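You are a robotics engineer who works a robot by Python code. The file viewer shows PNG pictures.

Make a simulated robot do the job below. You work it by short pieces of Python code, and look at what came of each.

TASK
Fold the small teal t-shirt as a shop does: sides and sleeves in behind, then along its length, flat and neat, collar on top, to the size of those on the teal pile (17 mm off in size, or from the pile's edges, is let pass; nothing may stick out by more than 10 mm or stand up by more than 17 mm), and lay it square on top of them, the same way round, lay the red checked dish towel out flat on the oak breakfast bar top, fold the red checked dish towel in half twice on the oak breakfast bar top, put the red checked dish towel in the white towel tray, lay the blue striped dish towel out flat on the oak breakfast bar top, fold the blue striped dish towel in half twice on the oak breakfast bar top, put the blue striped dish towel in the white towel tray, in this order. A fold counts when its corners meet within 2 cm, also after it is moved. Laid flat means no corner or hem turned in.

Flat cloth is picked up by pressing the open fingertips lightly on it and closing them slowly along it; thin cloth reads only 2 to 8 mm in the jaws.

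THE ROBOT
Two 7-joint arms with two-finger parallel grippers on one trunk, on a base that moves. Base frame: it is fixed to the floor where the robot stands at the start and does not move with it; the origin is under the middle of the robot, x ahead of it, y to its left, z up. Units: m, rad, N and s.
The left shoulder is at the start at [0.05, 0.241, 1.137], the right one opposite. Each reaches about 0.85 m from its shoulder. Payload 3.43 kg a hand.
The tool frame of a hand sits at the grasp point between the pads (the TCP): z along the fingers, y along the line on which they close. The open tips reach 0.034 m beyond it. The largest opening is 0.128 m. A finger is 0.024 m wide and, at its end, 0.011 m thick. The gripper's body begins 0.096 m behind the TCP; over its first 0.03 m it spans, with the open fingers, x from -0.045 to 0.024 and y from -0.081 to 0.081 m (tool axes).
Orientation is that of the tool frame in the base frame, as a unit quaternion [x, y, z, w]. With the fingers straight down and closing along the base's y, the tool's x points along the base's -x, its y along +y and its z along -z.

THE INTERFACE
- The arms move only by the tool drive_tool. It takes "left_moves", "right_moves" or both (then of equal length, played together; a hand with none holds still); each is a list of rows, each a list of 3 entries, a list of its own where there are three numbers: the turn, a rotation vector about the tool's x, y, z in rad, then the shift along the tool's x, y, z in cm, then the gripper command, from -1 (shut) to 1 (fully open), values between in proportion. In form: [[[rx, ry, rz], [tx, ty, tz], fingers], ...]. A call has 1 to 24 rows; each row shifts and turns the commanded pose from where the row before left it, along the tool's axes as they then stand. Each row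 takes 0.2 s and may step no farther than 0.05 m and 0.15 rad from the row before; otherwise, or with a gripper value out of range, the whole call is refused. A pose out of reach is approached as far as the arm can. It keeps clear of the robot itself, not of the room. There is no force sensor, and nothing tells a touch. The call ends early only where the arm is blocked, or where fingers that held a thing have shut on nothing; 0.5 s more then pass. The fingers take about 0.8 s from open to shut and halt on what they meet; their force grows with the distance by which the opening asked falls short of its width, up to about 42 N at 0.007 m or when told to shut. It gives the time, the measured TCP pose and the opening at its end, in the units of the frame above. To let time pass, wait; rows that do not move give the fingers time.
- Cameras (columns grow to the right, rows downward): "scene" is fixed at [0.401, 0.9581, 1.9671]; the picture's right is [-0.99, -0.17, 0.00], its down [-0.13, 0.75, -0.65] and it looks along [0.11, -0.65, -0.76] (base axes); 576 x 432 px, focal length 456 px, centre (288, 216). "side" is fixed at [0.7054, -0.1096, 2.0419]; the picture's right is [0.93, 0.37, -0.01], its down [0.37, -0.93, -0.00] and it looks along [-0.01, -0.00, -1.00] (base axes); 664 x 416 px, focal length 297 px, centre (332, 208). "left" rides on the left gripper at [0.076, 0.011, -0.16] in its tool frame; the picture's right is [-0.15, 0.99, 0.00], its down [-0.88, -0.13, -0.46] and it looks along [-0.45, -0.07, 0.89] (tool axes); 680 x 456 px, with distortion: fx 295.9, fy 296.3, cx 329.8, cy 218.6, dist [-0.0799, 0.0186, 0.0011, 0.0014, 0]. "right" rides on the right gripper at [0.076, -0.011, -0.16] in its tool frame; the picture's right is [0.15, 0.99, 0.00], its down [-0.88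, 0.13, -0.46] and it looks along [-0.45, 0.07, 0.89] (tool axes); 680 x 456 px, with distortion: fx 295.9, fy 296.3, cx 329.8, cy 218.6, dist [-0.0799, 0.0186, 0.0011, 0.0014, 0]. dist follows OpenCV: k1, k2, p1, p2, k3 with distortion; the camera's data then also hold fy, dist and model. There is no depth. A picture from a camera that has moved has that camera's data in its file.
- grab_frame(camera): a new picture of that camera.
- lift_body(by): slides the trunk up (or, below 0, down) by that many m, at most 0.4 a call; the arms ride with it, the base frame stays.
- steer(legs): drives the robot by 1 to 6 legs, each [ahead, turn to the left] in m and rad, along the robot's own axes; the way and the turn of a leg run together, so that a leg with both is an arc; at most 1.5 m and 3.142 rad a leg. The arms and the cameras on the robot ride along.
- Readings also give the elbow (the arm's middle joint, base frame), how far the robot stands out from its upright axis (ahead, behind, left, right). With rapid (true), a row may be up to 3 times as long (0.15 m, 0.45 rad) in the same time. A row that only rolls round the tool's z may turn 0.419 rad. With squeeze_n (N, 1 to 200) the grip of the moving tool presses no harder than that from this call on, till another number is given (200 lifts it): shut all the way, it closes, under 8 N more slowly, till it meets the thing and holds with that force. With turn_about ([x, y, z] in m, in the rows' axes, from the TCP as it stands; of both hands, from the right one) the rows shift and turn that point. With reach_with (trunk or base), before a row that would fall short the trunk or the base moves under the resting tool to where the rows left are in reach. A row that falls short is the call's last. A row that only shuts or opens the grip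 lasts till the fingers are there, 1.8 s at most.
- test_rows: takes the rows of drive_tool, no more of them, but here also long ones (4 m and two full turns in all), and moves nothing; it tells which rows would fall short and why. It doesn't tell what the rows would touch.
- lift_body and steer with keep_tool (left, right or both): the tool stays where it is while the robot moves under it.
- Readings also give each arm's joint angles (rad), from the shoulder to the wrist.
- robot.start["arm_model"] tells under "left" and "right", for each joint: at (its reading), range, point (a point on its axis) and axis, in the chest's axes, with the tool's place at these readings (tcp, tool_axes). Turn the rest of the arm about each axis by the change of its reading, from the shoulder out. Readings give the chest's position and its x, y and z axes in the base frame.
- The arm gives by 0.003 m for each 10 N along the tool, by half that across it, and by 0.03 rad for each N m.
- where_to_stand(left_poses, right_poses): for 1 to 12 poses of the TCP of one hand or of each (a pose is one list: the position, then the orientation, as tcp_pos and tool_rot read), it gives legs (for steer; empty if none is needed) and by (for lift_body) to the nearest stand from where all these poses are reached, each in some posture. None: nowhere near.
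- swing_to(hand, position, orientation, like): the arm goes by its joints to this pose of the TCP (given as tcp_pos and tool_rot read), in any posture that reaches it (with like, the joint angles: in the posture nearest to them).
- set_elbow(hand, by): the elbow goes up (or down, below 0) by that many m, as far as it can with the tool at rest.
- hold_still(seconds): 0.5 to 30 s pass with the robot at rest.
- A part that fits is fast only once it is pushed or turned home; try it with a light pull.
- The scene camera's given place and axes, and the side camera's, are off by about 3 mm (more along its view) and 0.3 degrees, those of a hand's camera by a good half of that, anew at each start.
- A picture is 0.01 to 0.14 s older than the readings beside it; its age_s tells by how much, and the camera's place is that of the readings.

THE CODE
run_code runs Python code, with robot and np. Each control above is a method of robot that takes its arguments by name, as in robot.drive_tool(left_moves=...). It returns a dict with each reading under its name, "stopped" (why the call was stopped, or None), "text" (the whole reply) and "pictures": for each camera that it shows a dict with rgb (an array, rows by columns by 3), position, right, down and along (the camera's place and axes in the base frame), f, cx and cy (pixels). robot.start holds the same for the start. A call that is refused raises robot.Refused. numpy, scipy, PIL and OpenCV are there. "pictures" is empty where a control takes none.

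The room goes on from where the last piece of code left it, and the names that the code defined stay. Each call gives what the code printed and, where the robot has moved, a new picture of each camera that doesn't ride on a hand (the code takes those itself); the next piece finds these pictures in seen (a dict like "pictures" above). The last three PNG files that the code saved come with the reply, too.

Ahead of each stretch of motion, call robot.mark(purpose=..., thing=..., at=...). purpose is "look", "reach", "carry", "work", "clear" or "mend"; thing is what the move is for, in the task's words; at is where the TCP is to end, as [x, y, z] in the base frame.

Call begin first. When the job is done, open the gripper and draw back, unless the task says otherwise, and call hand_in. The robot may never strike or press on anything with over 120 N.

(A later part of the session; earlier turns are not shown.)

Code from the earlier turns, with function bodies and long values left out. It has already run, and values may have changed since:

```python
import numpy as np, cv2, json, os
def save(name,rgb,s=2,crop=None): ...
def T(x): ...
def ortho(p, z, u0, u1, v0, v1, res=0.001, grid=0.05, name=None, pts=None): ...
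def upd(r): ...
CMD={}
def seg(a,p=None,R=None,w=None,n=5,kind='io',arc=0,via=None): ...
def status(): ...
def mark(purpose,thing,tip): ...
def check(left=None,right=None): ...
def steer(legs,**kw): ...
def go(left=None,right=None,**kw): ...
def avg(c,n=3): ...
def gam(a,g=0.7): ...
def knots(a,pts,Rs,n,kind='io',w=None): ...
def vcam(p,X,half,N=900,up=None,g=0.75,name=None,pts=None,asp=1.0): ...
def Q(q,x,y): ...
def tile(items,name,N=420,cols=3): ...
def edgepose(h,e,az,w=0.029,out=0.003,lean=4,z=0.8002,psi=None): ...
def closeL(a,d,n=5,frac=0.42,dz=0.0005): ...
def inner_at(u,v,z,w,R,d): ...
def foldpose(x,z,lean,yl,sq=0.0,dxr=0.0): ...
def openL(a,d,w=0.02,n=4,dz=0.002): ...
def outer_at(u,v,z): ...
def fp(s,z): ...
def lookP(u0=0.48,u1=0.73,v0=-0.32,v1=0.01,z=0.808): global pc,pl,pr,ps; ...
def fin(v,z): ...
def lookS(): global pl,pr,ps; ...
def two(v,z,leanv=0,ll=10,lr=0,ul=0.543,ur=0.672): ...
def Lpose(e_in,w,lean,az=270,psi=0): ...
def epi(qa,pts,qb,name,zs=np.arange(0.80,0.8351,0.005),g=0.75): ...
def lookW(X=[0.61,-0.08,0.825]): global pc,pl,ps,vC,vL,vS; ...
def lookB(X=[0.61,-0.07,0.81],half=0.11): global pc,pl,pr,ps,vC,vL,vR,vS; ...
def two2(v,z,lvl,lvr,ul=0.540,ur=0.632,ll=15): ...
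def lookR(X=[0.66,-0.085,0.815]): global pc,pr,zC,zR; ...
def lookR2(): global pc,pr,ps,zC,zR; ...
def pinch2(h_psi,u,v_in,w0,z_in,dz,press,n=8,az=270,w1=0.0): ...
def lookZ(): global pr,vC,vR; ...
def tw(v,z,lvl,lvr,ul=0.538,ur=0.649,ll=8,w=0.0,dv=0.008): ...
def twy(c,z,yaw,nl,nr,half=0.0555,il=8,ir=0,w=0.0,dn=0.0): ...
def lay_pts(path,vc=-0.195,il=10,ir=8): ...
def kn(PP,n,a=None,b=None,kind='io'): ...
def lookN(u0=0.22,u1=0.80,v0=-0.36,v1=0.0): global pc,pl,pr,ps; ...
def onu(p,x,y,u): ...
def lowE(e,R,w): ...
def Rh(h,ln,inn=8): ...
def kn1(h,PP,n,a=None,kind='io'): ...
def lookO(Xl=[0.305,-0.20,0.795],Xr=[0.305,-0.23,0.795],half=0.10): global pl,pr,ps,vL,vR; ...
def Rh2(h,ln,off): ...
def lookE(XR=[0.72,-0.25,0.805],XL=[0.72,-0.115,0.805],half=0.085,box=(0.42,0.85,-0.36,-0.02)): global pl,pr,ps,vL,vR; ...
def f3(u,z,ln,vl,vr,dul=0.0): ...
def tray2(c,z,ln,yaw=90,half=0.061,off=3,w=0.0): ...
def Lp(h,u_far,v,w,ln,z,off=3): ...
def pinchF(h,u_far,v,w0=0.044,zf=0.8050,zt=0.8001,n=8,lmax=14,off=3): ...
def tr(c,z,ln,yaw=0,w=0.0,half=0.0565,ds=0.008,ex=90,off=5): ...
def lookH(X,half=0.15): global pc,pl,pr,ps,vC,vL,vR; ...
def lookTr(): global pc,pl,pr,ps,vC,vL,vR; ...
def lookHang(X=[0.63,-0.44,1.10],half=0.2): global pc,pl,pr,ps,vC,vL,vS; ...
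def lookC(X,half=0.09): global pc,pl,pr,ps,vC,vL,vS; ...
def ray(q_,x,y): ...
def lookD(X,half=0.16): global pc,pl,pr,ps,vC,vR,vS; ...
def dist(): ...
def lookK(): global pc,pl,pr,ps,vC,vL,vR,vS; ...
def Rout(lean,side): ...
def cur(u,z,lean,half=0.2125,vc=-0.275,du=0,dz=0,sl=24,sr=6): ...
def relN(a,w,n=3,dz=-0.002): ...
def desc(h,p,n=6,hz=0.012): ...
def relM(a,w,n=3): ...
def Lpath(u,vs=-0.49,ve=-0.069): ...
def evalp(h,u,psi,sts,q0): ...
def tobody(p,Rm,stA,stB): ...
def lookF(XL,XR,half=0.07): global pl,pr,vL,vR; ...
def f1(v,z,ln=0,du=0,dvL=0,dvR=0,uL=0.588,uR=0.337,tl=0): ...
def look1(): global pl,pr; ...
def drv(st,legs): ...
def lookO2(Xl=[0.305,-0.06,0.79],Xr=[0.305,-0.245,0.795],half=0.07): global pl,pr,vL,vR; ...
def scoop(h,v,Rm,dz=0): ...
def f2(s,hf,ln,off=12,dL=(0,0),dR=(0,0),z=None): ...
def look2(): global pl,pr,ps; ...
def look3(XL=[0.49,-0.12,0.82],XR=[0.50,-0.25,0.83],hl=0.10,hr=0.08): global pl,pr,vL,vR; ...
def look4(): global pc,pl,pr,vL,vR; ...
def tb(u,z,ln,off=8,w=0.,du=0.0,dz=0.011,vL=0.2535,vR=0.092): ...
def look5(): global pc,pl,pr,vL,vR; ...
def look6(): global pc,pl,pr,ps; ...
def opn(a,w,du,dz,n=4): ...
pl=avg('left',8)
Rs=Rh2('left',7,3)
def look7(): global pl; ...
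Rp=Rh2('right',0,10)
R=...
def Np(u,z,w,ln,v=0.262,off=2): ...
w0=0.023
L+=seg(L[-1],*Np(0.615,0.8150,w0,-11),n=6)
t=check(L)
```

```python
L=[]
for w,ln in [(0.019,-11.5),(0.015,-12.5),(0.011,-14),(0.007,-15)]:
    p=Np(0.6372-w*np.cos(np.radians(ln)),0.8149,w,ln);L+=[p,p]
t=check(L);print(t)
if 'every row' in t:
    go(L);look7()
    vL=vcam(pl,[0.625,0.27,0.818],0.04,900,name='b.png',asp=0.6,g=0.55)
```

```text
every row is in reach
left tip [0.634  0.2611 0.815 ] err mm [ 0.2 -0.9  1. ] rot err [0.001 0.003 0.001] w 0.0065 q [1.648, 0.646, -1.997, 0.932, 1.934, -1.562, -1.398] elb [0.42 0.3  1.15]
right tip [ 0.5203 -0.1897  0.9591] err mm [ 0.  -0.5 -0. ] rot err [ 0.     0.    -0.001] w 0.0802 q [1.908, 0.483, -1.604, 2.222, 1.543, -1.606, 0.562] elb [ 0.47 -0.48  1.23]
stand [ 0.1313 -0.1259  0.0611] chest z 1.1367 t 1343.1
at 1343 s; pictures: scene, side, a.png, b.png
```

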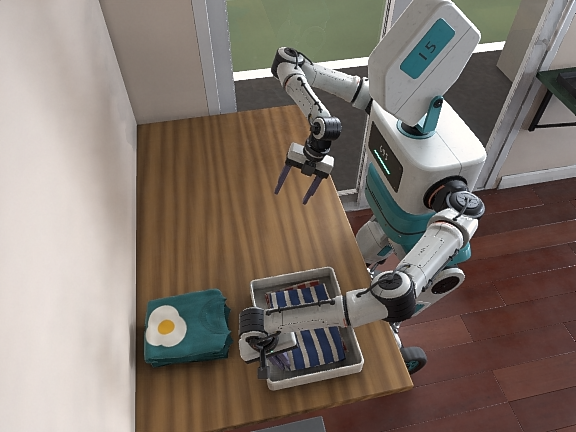

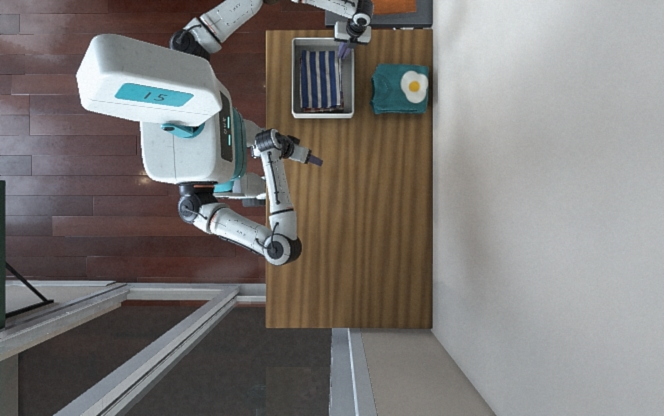

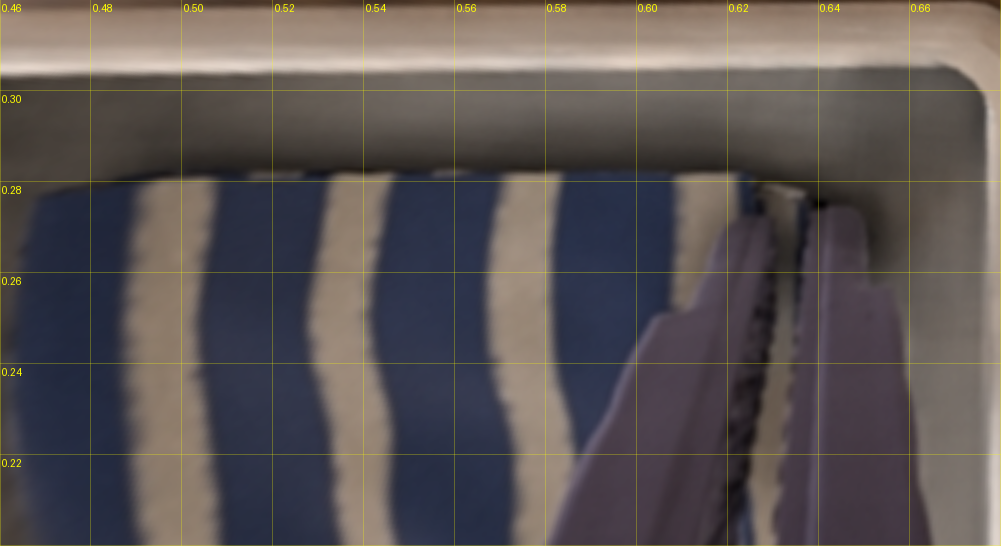

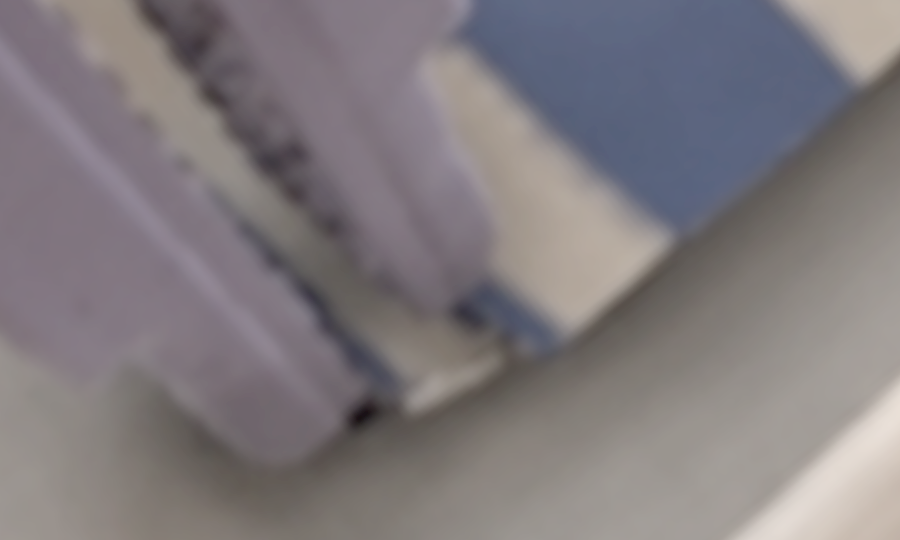

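```python
def Fp(uf,zn,w,ln): return Np(uf-w*np.cos(np.radians(ln)),zn,w,ln)
p1=Fp(0.6385,0.8215,0.007,-15);p2=Fp(0.6395,0.8215,0.021,-12);p3=Fp(0.639,0.8147,0.021,-12)
L=seg(CMD['left'],*p1,n=2)+seg(p1,*p2,n=3)+seg(p2,*p3,n=3)
for w,ln in [(0.0175,-12.5),(0.014,-13.5),(0.0105,-14.5)]:
    p=Fp(0.6378,0.8145,w,ln);L+=[p,p]
t=check(L);print(t)
if 'every row' in t:
    go(L);look7()
    vL=vcam(pl,[0.625,0.27,0.818],0.04,900,name='b.png',asp=0.6,g=0.55)
```

```text
every row is in reach
left tip [0.6325 0.2616 0.8132] err mm [-0.2 -0.4  0. ] rot err [-0.005 -0.001 -0.001] w 0.0097 q [1.658, 0.665, -2.014, 0.965, 1.943, -1.538, -1.393] elb [0.41 0.31 1.15]
right tip [ 0.5203 -0.1895  0.9592] err mm [-0.  -0.3  0.1] rot err [0. 0. 0.] w 0.0802 q [1.908, 0.483, -1.602, 2.222, 1.545, -1.607, 0.562] elb [ 0.47 -0.48  1.23]
stand [ 0.1313 -0.1259  0.0611] chest z 1.1364 t 1346.1
at 1346 s; pictures: scene, side, a.png, b.png
```

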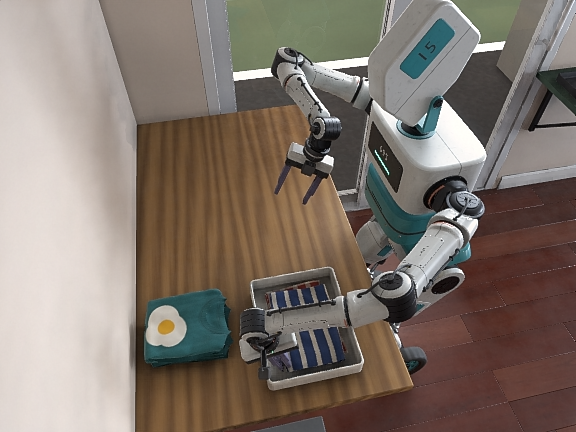

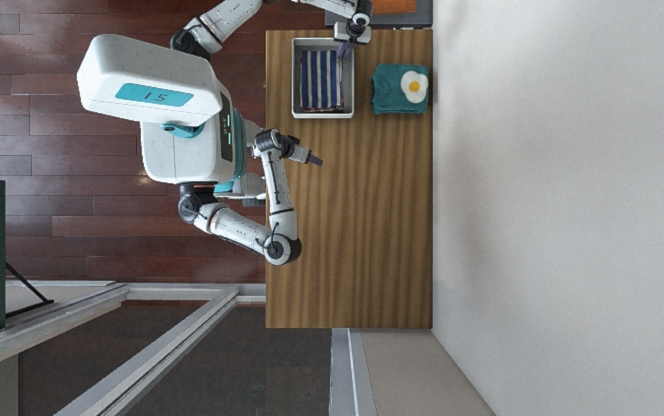

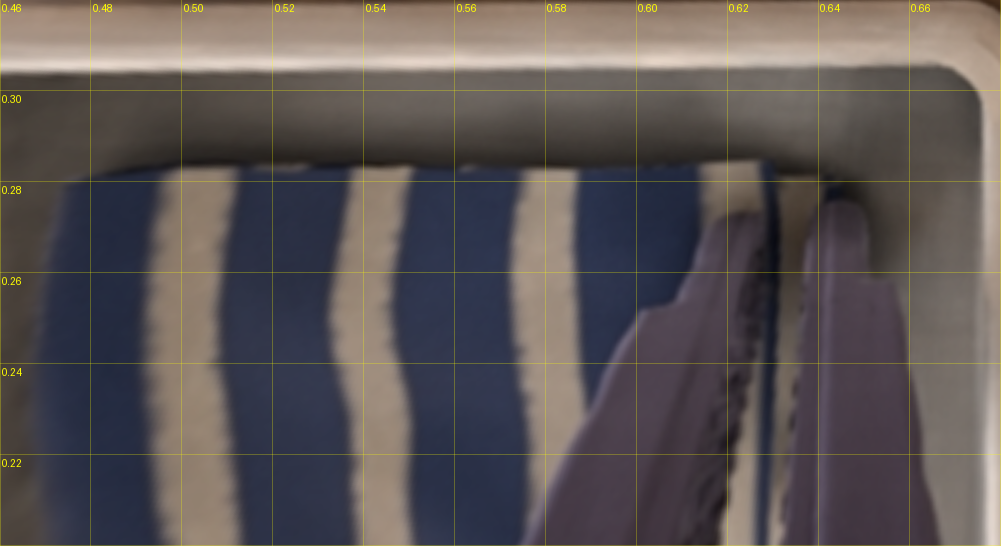

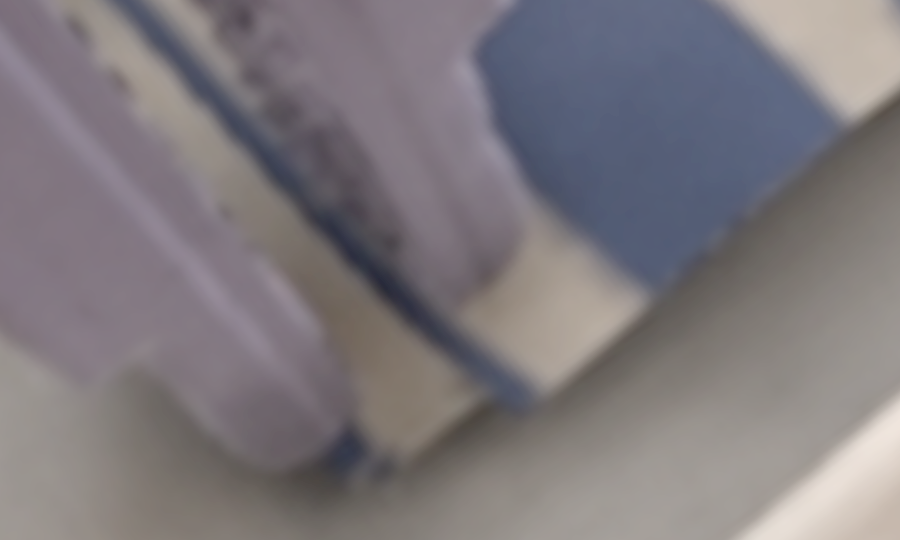

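```python
p1=Fp(0.638,0.824,0.0105,-14);p2=Np(0.610,0.858,0.024,-4)
L=kn1('left',[p1,p2],7)
t=check(L);print(t)
if 'every row' in t:
    go(L);look7()
    vL=vcam(pl,[0.63,0.27,0.818],0.04,900,name='b.png',asp=0.6,g=0.55)
    print(T(pl['position']))
```

```text
every row is in reach
left tip [0.6224 0.2621 0.8576] err mm [0.5 0.1 0.4] rot err [ 0.002 -0.003 -0.001] w 0.0243 q [1.838, 0.887, -2.03, 1.365, 1.847, -1.417, -1.22] elb [0.36 0.36 1.18]
right tip [ 0.5203 -0.1895  0.9591] err mm [-0.  -0.3 -0. ] rot err [0.002 0.001 0.   ] w 0.0802 q [1.906, 0.483, -1.604, 2.224, 1.543, -1.606, 0.562] elb [ 0.47 -0.48  1.23]
stand [ 0.1313 -0.1259  0.0611] chest z 1.1371 t 1348.5
[0.6466 0.3444 1.048 ]
at 1349 s; pictures: scene, side, a.png, b.png
```

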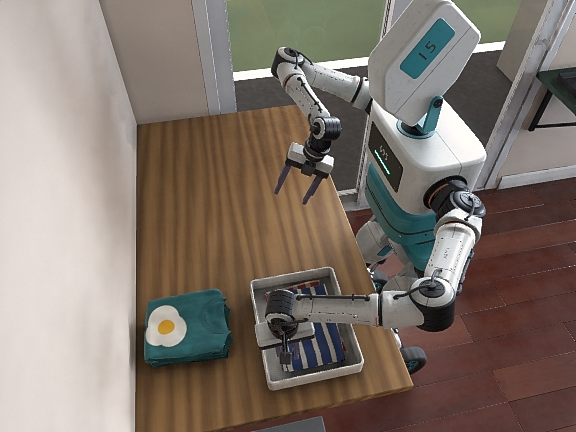

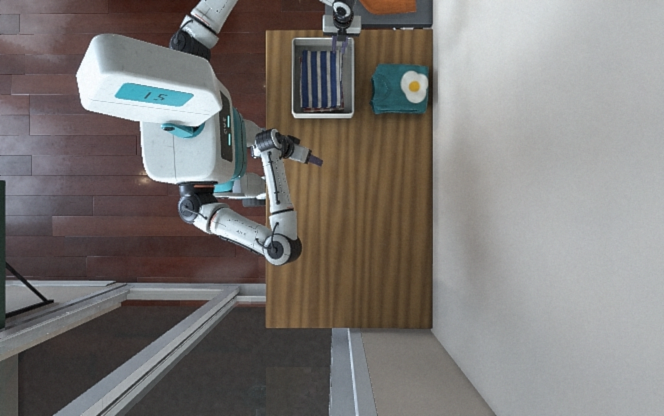

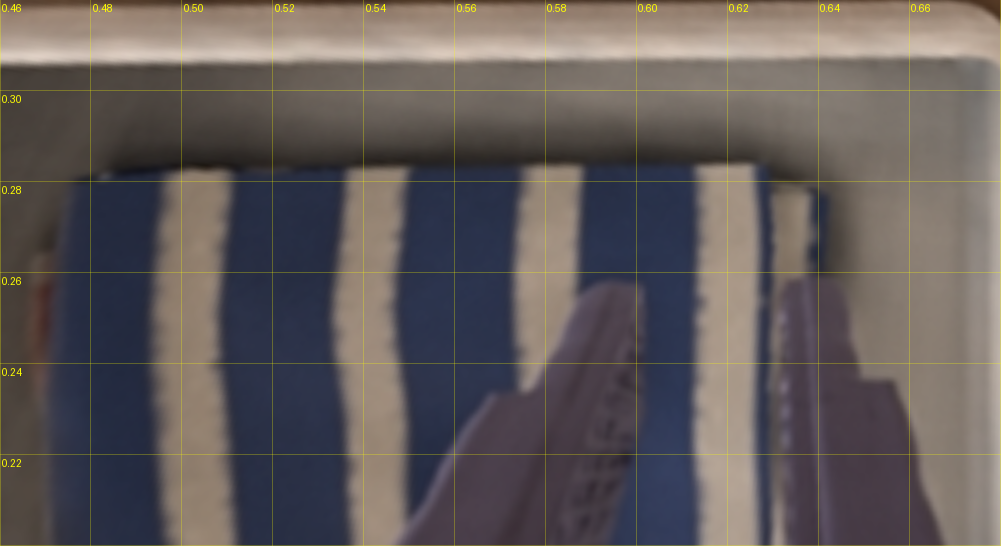

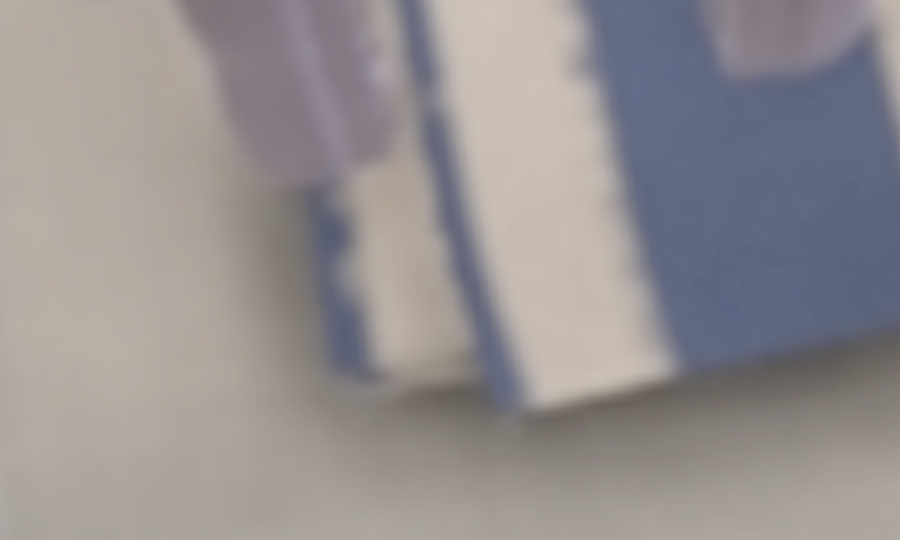

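```python
mark('clear','blue striped dish towel',[0.61,0.285,0.885])
L=knots(CMD['left'],[[0.618,0.27,0.876],[0.612,0.285,0.885]],[Rh2('left',-2,10),Rh2('left',0,19)],8,w=[0.05,0.09])
t=check(L);print(t)
if 'every row' in t:
    go(L)
    pl=avg('left',8);print(T(pl['position']))
    vL=vcam(pl,[0.62,0.278,0.816],0.04,1000,name='a.png',asp=0.5,g=0.5)
    vL2=vcam(pl,[0.555,0.27,0.816],0.10,1000,name='b.png',asp=0.5,g=0.6)
    save('c.png',gam(pl['rgb'],0.8),1.4)
```

```text
every row is in reach
left tip [0.6126 0.2855 0.8856] err mm [0.6 0.5 0.6] rot err [-0.001  0.004  0.003] w 0.0897 q [1.799, 1.072, -1.911, 1.272, 2.049, -1.438, -1.487] elb [0.31 0.39 1.17]
right tip [ 0.5203 -0.1896  0.959 ] err mm [-0.  -0.3 -0. ] rot err [ 0.001  0.003 -0.001] w 0.0802 q [1.906, 0.485, -1.604, 2.224, 1.543, -1.606, 0.562] elb [ 0.47 -0.48  1.23]
stand [ 0.1313 -0.1259  0.0611] chest z 1.1371 t 1350.6
[0.6237 0.4202 1.0446]
at 1351 s; pictures: scene, side, a.png, b.png, c.png
```

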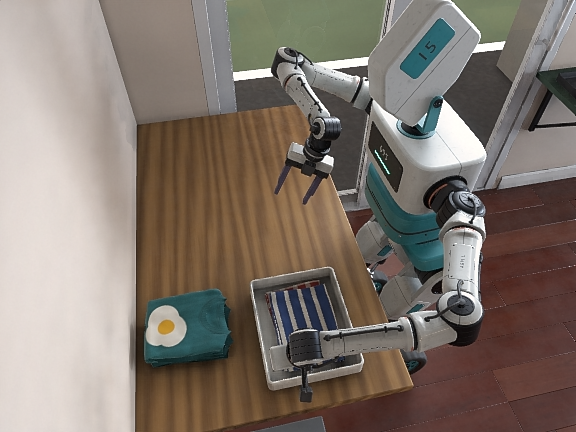

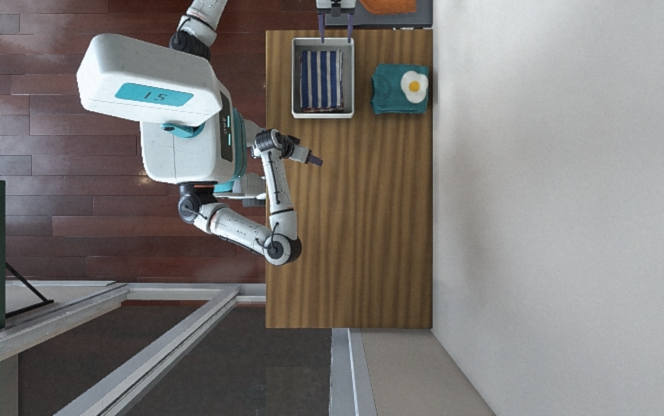

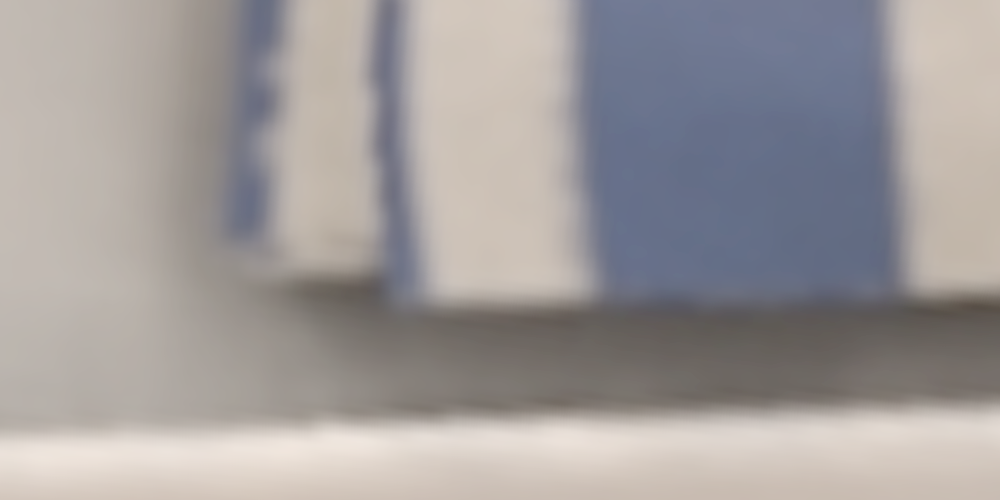

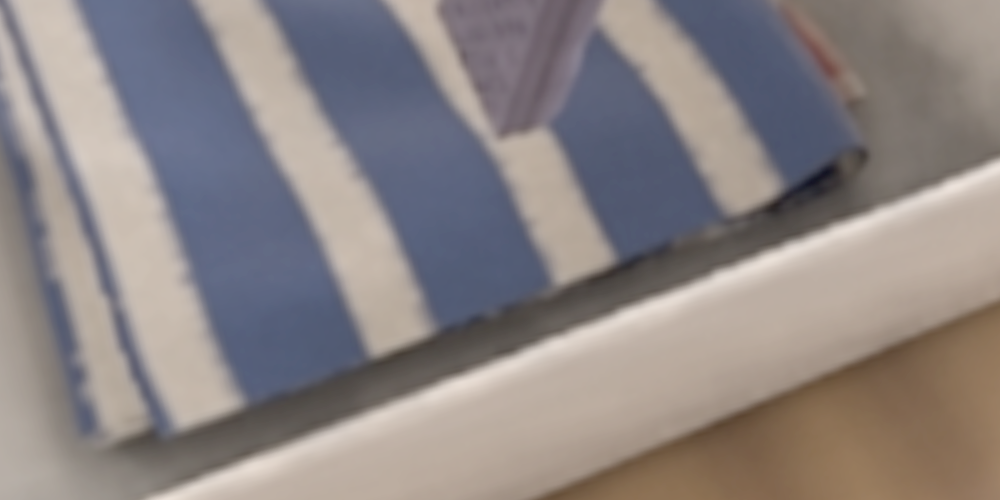

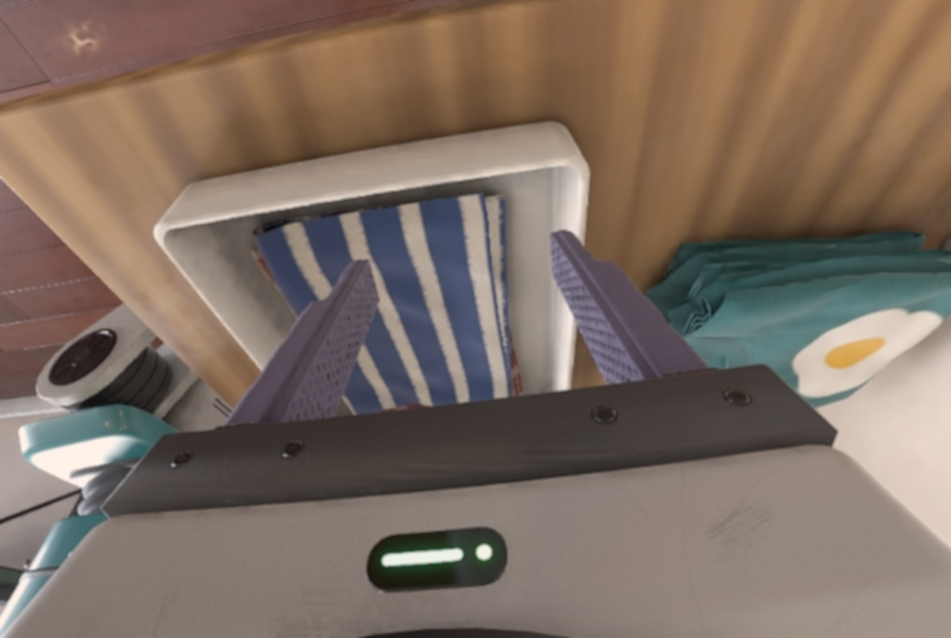

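```python
mark('clear','blue striped dish towel',[0.25,0.19,0.98])
L=knots(CMD['left'],[[0.595,0.275,0.935],[0.54,0.21,0.98]],[Rh2('left',6,14),Rh2('left',18,6)],10,w=[0.11,0.125])
R=seg(CMD['right'],w=0.125,n=10)
t=check(L,R);print(t)
if 'every row' in t:
    go(L,R)
    pl=avg('left',4)
    ortho(pl,0.818,0.42,0.70,0.0,0.33,res=0.0004,grid=0.02,name='c.png')
    steer([[-0.30,-0.06]]);status()
    upd(robot.hold_still(seconds=1.5))
    ps=avg('side',8);pc=avg('scene',10)
    ortho(ps,0.82,0.40,1.02,-0.03,0.36,res=0.0006,grid=0.05,name='a.png')
    vcam(pc,[0.72,0.15,0.82],0.33,1100,name='b.png',asp=0.6,g=0.75)
```

```text
every row is in reach
left tip [0.54   0.2104 0.9805] err mm [-0.   0.4  0.5] rot err [-0.001 -0.002  0.001] w 0.1246 q [2.126, 1.361, -1.831, 2.136, 1.691, -1.442, -0.864] elb [0.22 0.42 1.18]
right tip [ 0.5204 -0.1894  0.9591] err mm [ 0.1 -0.2  0. ] rot err [-0.     0.005  0.001] w 0.1252 q [1.904, 0.485, -1.606, 2.222, 1.541, -1.604, 0.56] elb [ 0.47 -0.48  1.23]
stand [ 0.1313 -0.1259  0.0611] chest z 1.1381 t 1353.0
left tip [0.2626 0.1759 0.9806] err mm [0. 0. 0.] rot err [0. 0. 0.] w 0.1246 q [2.124, 1.36, -1.831, 2.133, 1.695, -1.443, -0.867] elb [-0.04  0.41  1.18]
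right tip [ 0.2173 -0.2222  0.9594] err mm [0. 0. 0.] rot err [0. 0. 0.] w 0.1252 q [1.904, 0.485, -1.606, 2.222, 1.541, -1.604, 0.56] elb [ 0.15 -0.5   1.23]
stand [-0.1676 -0.135  -0.0099] chest z 1.1381 t 1355.2
at 1357 s; pictures: scene, side, c.png, a.png, b.png
```

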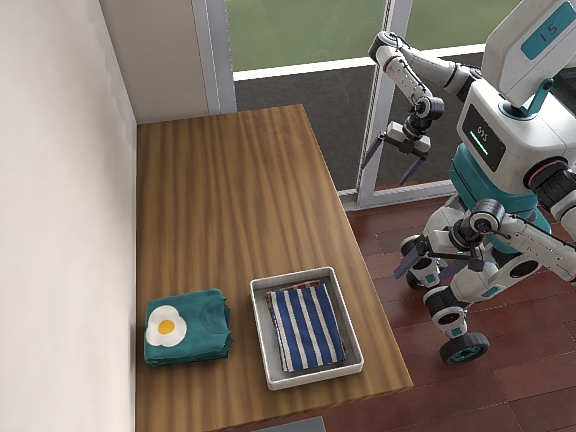

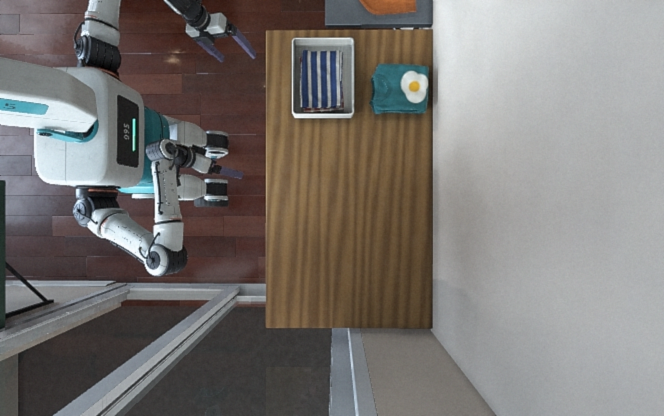

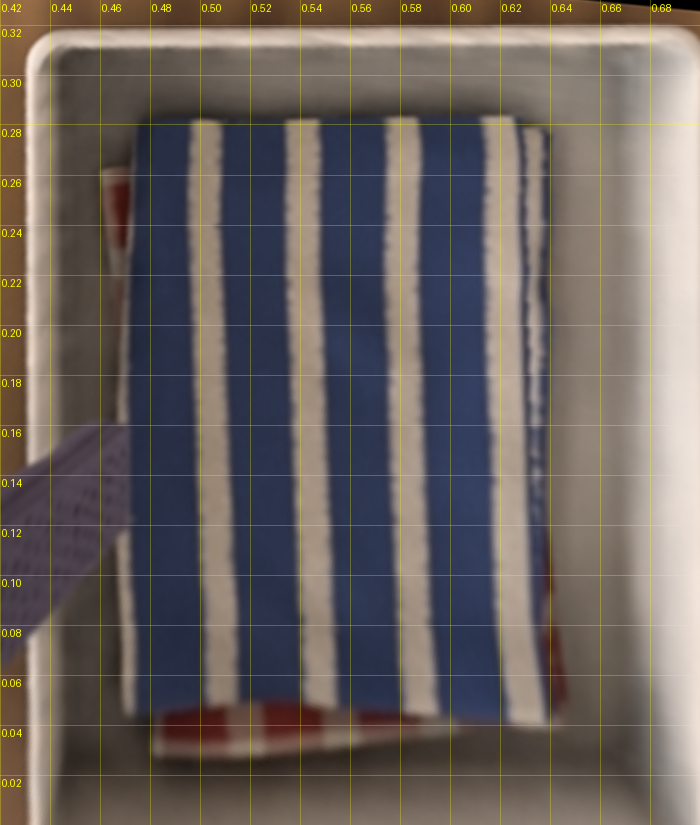

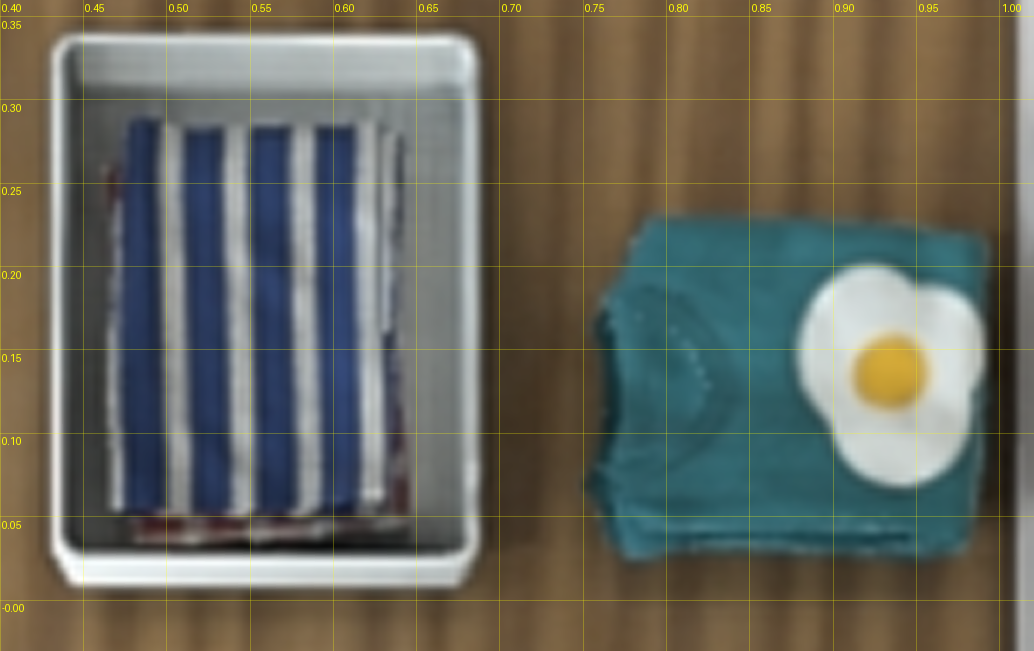

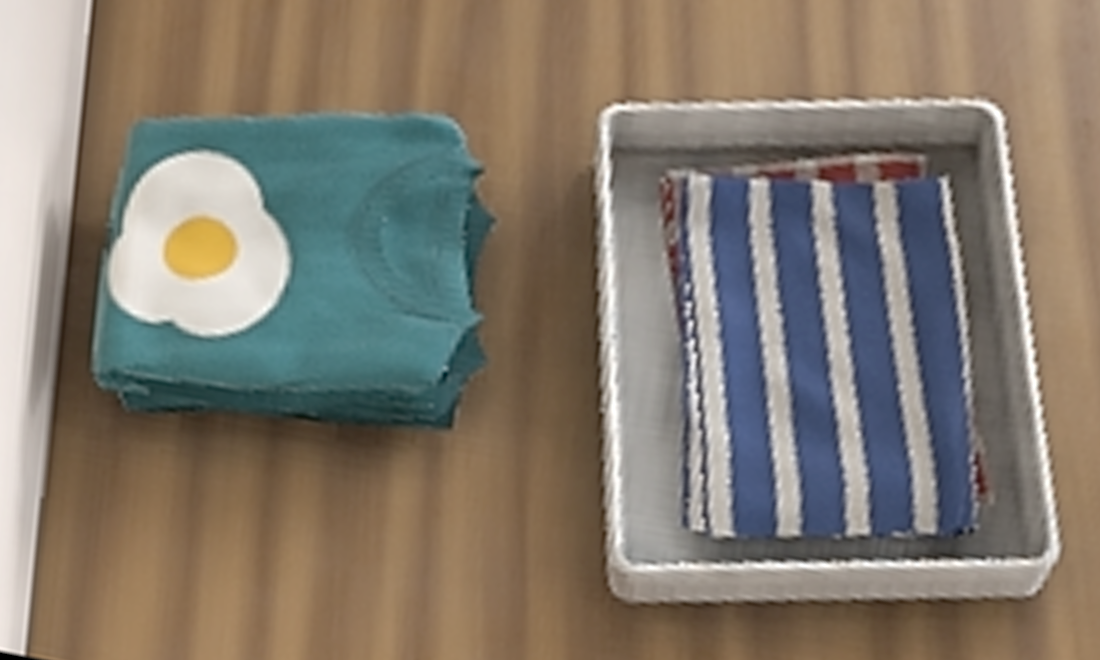

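Request:
hand_in()

```text
Handed in.
```

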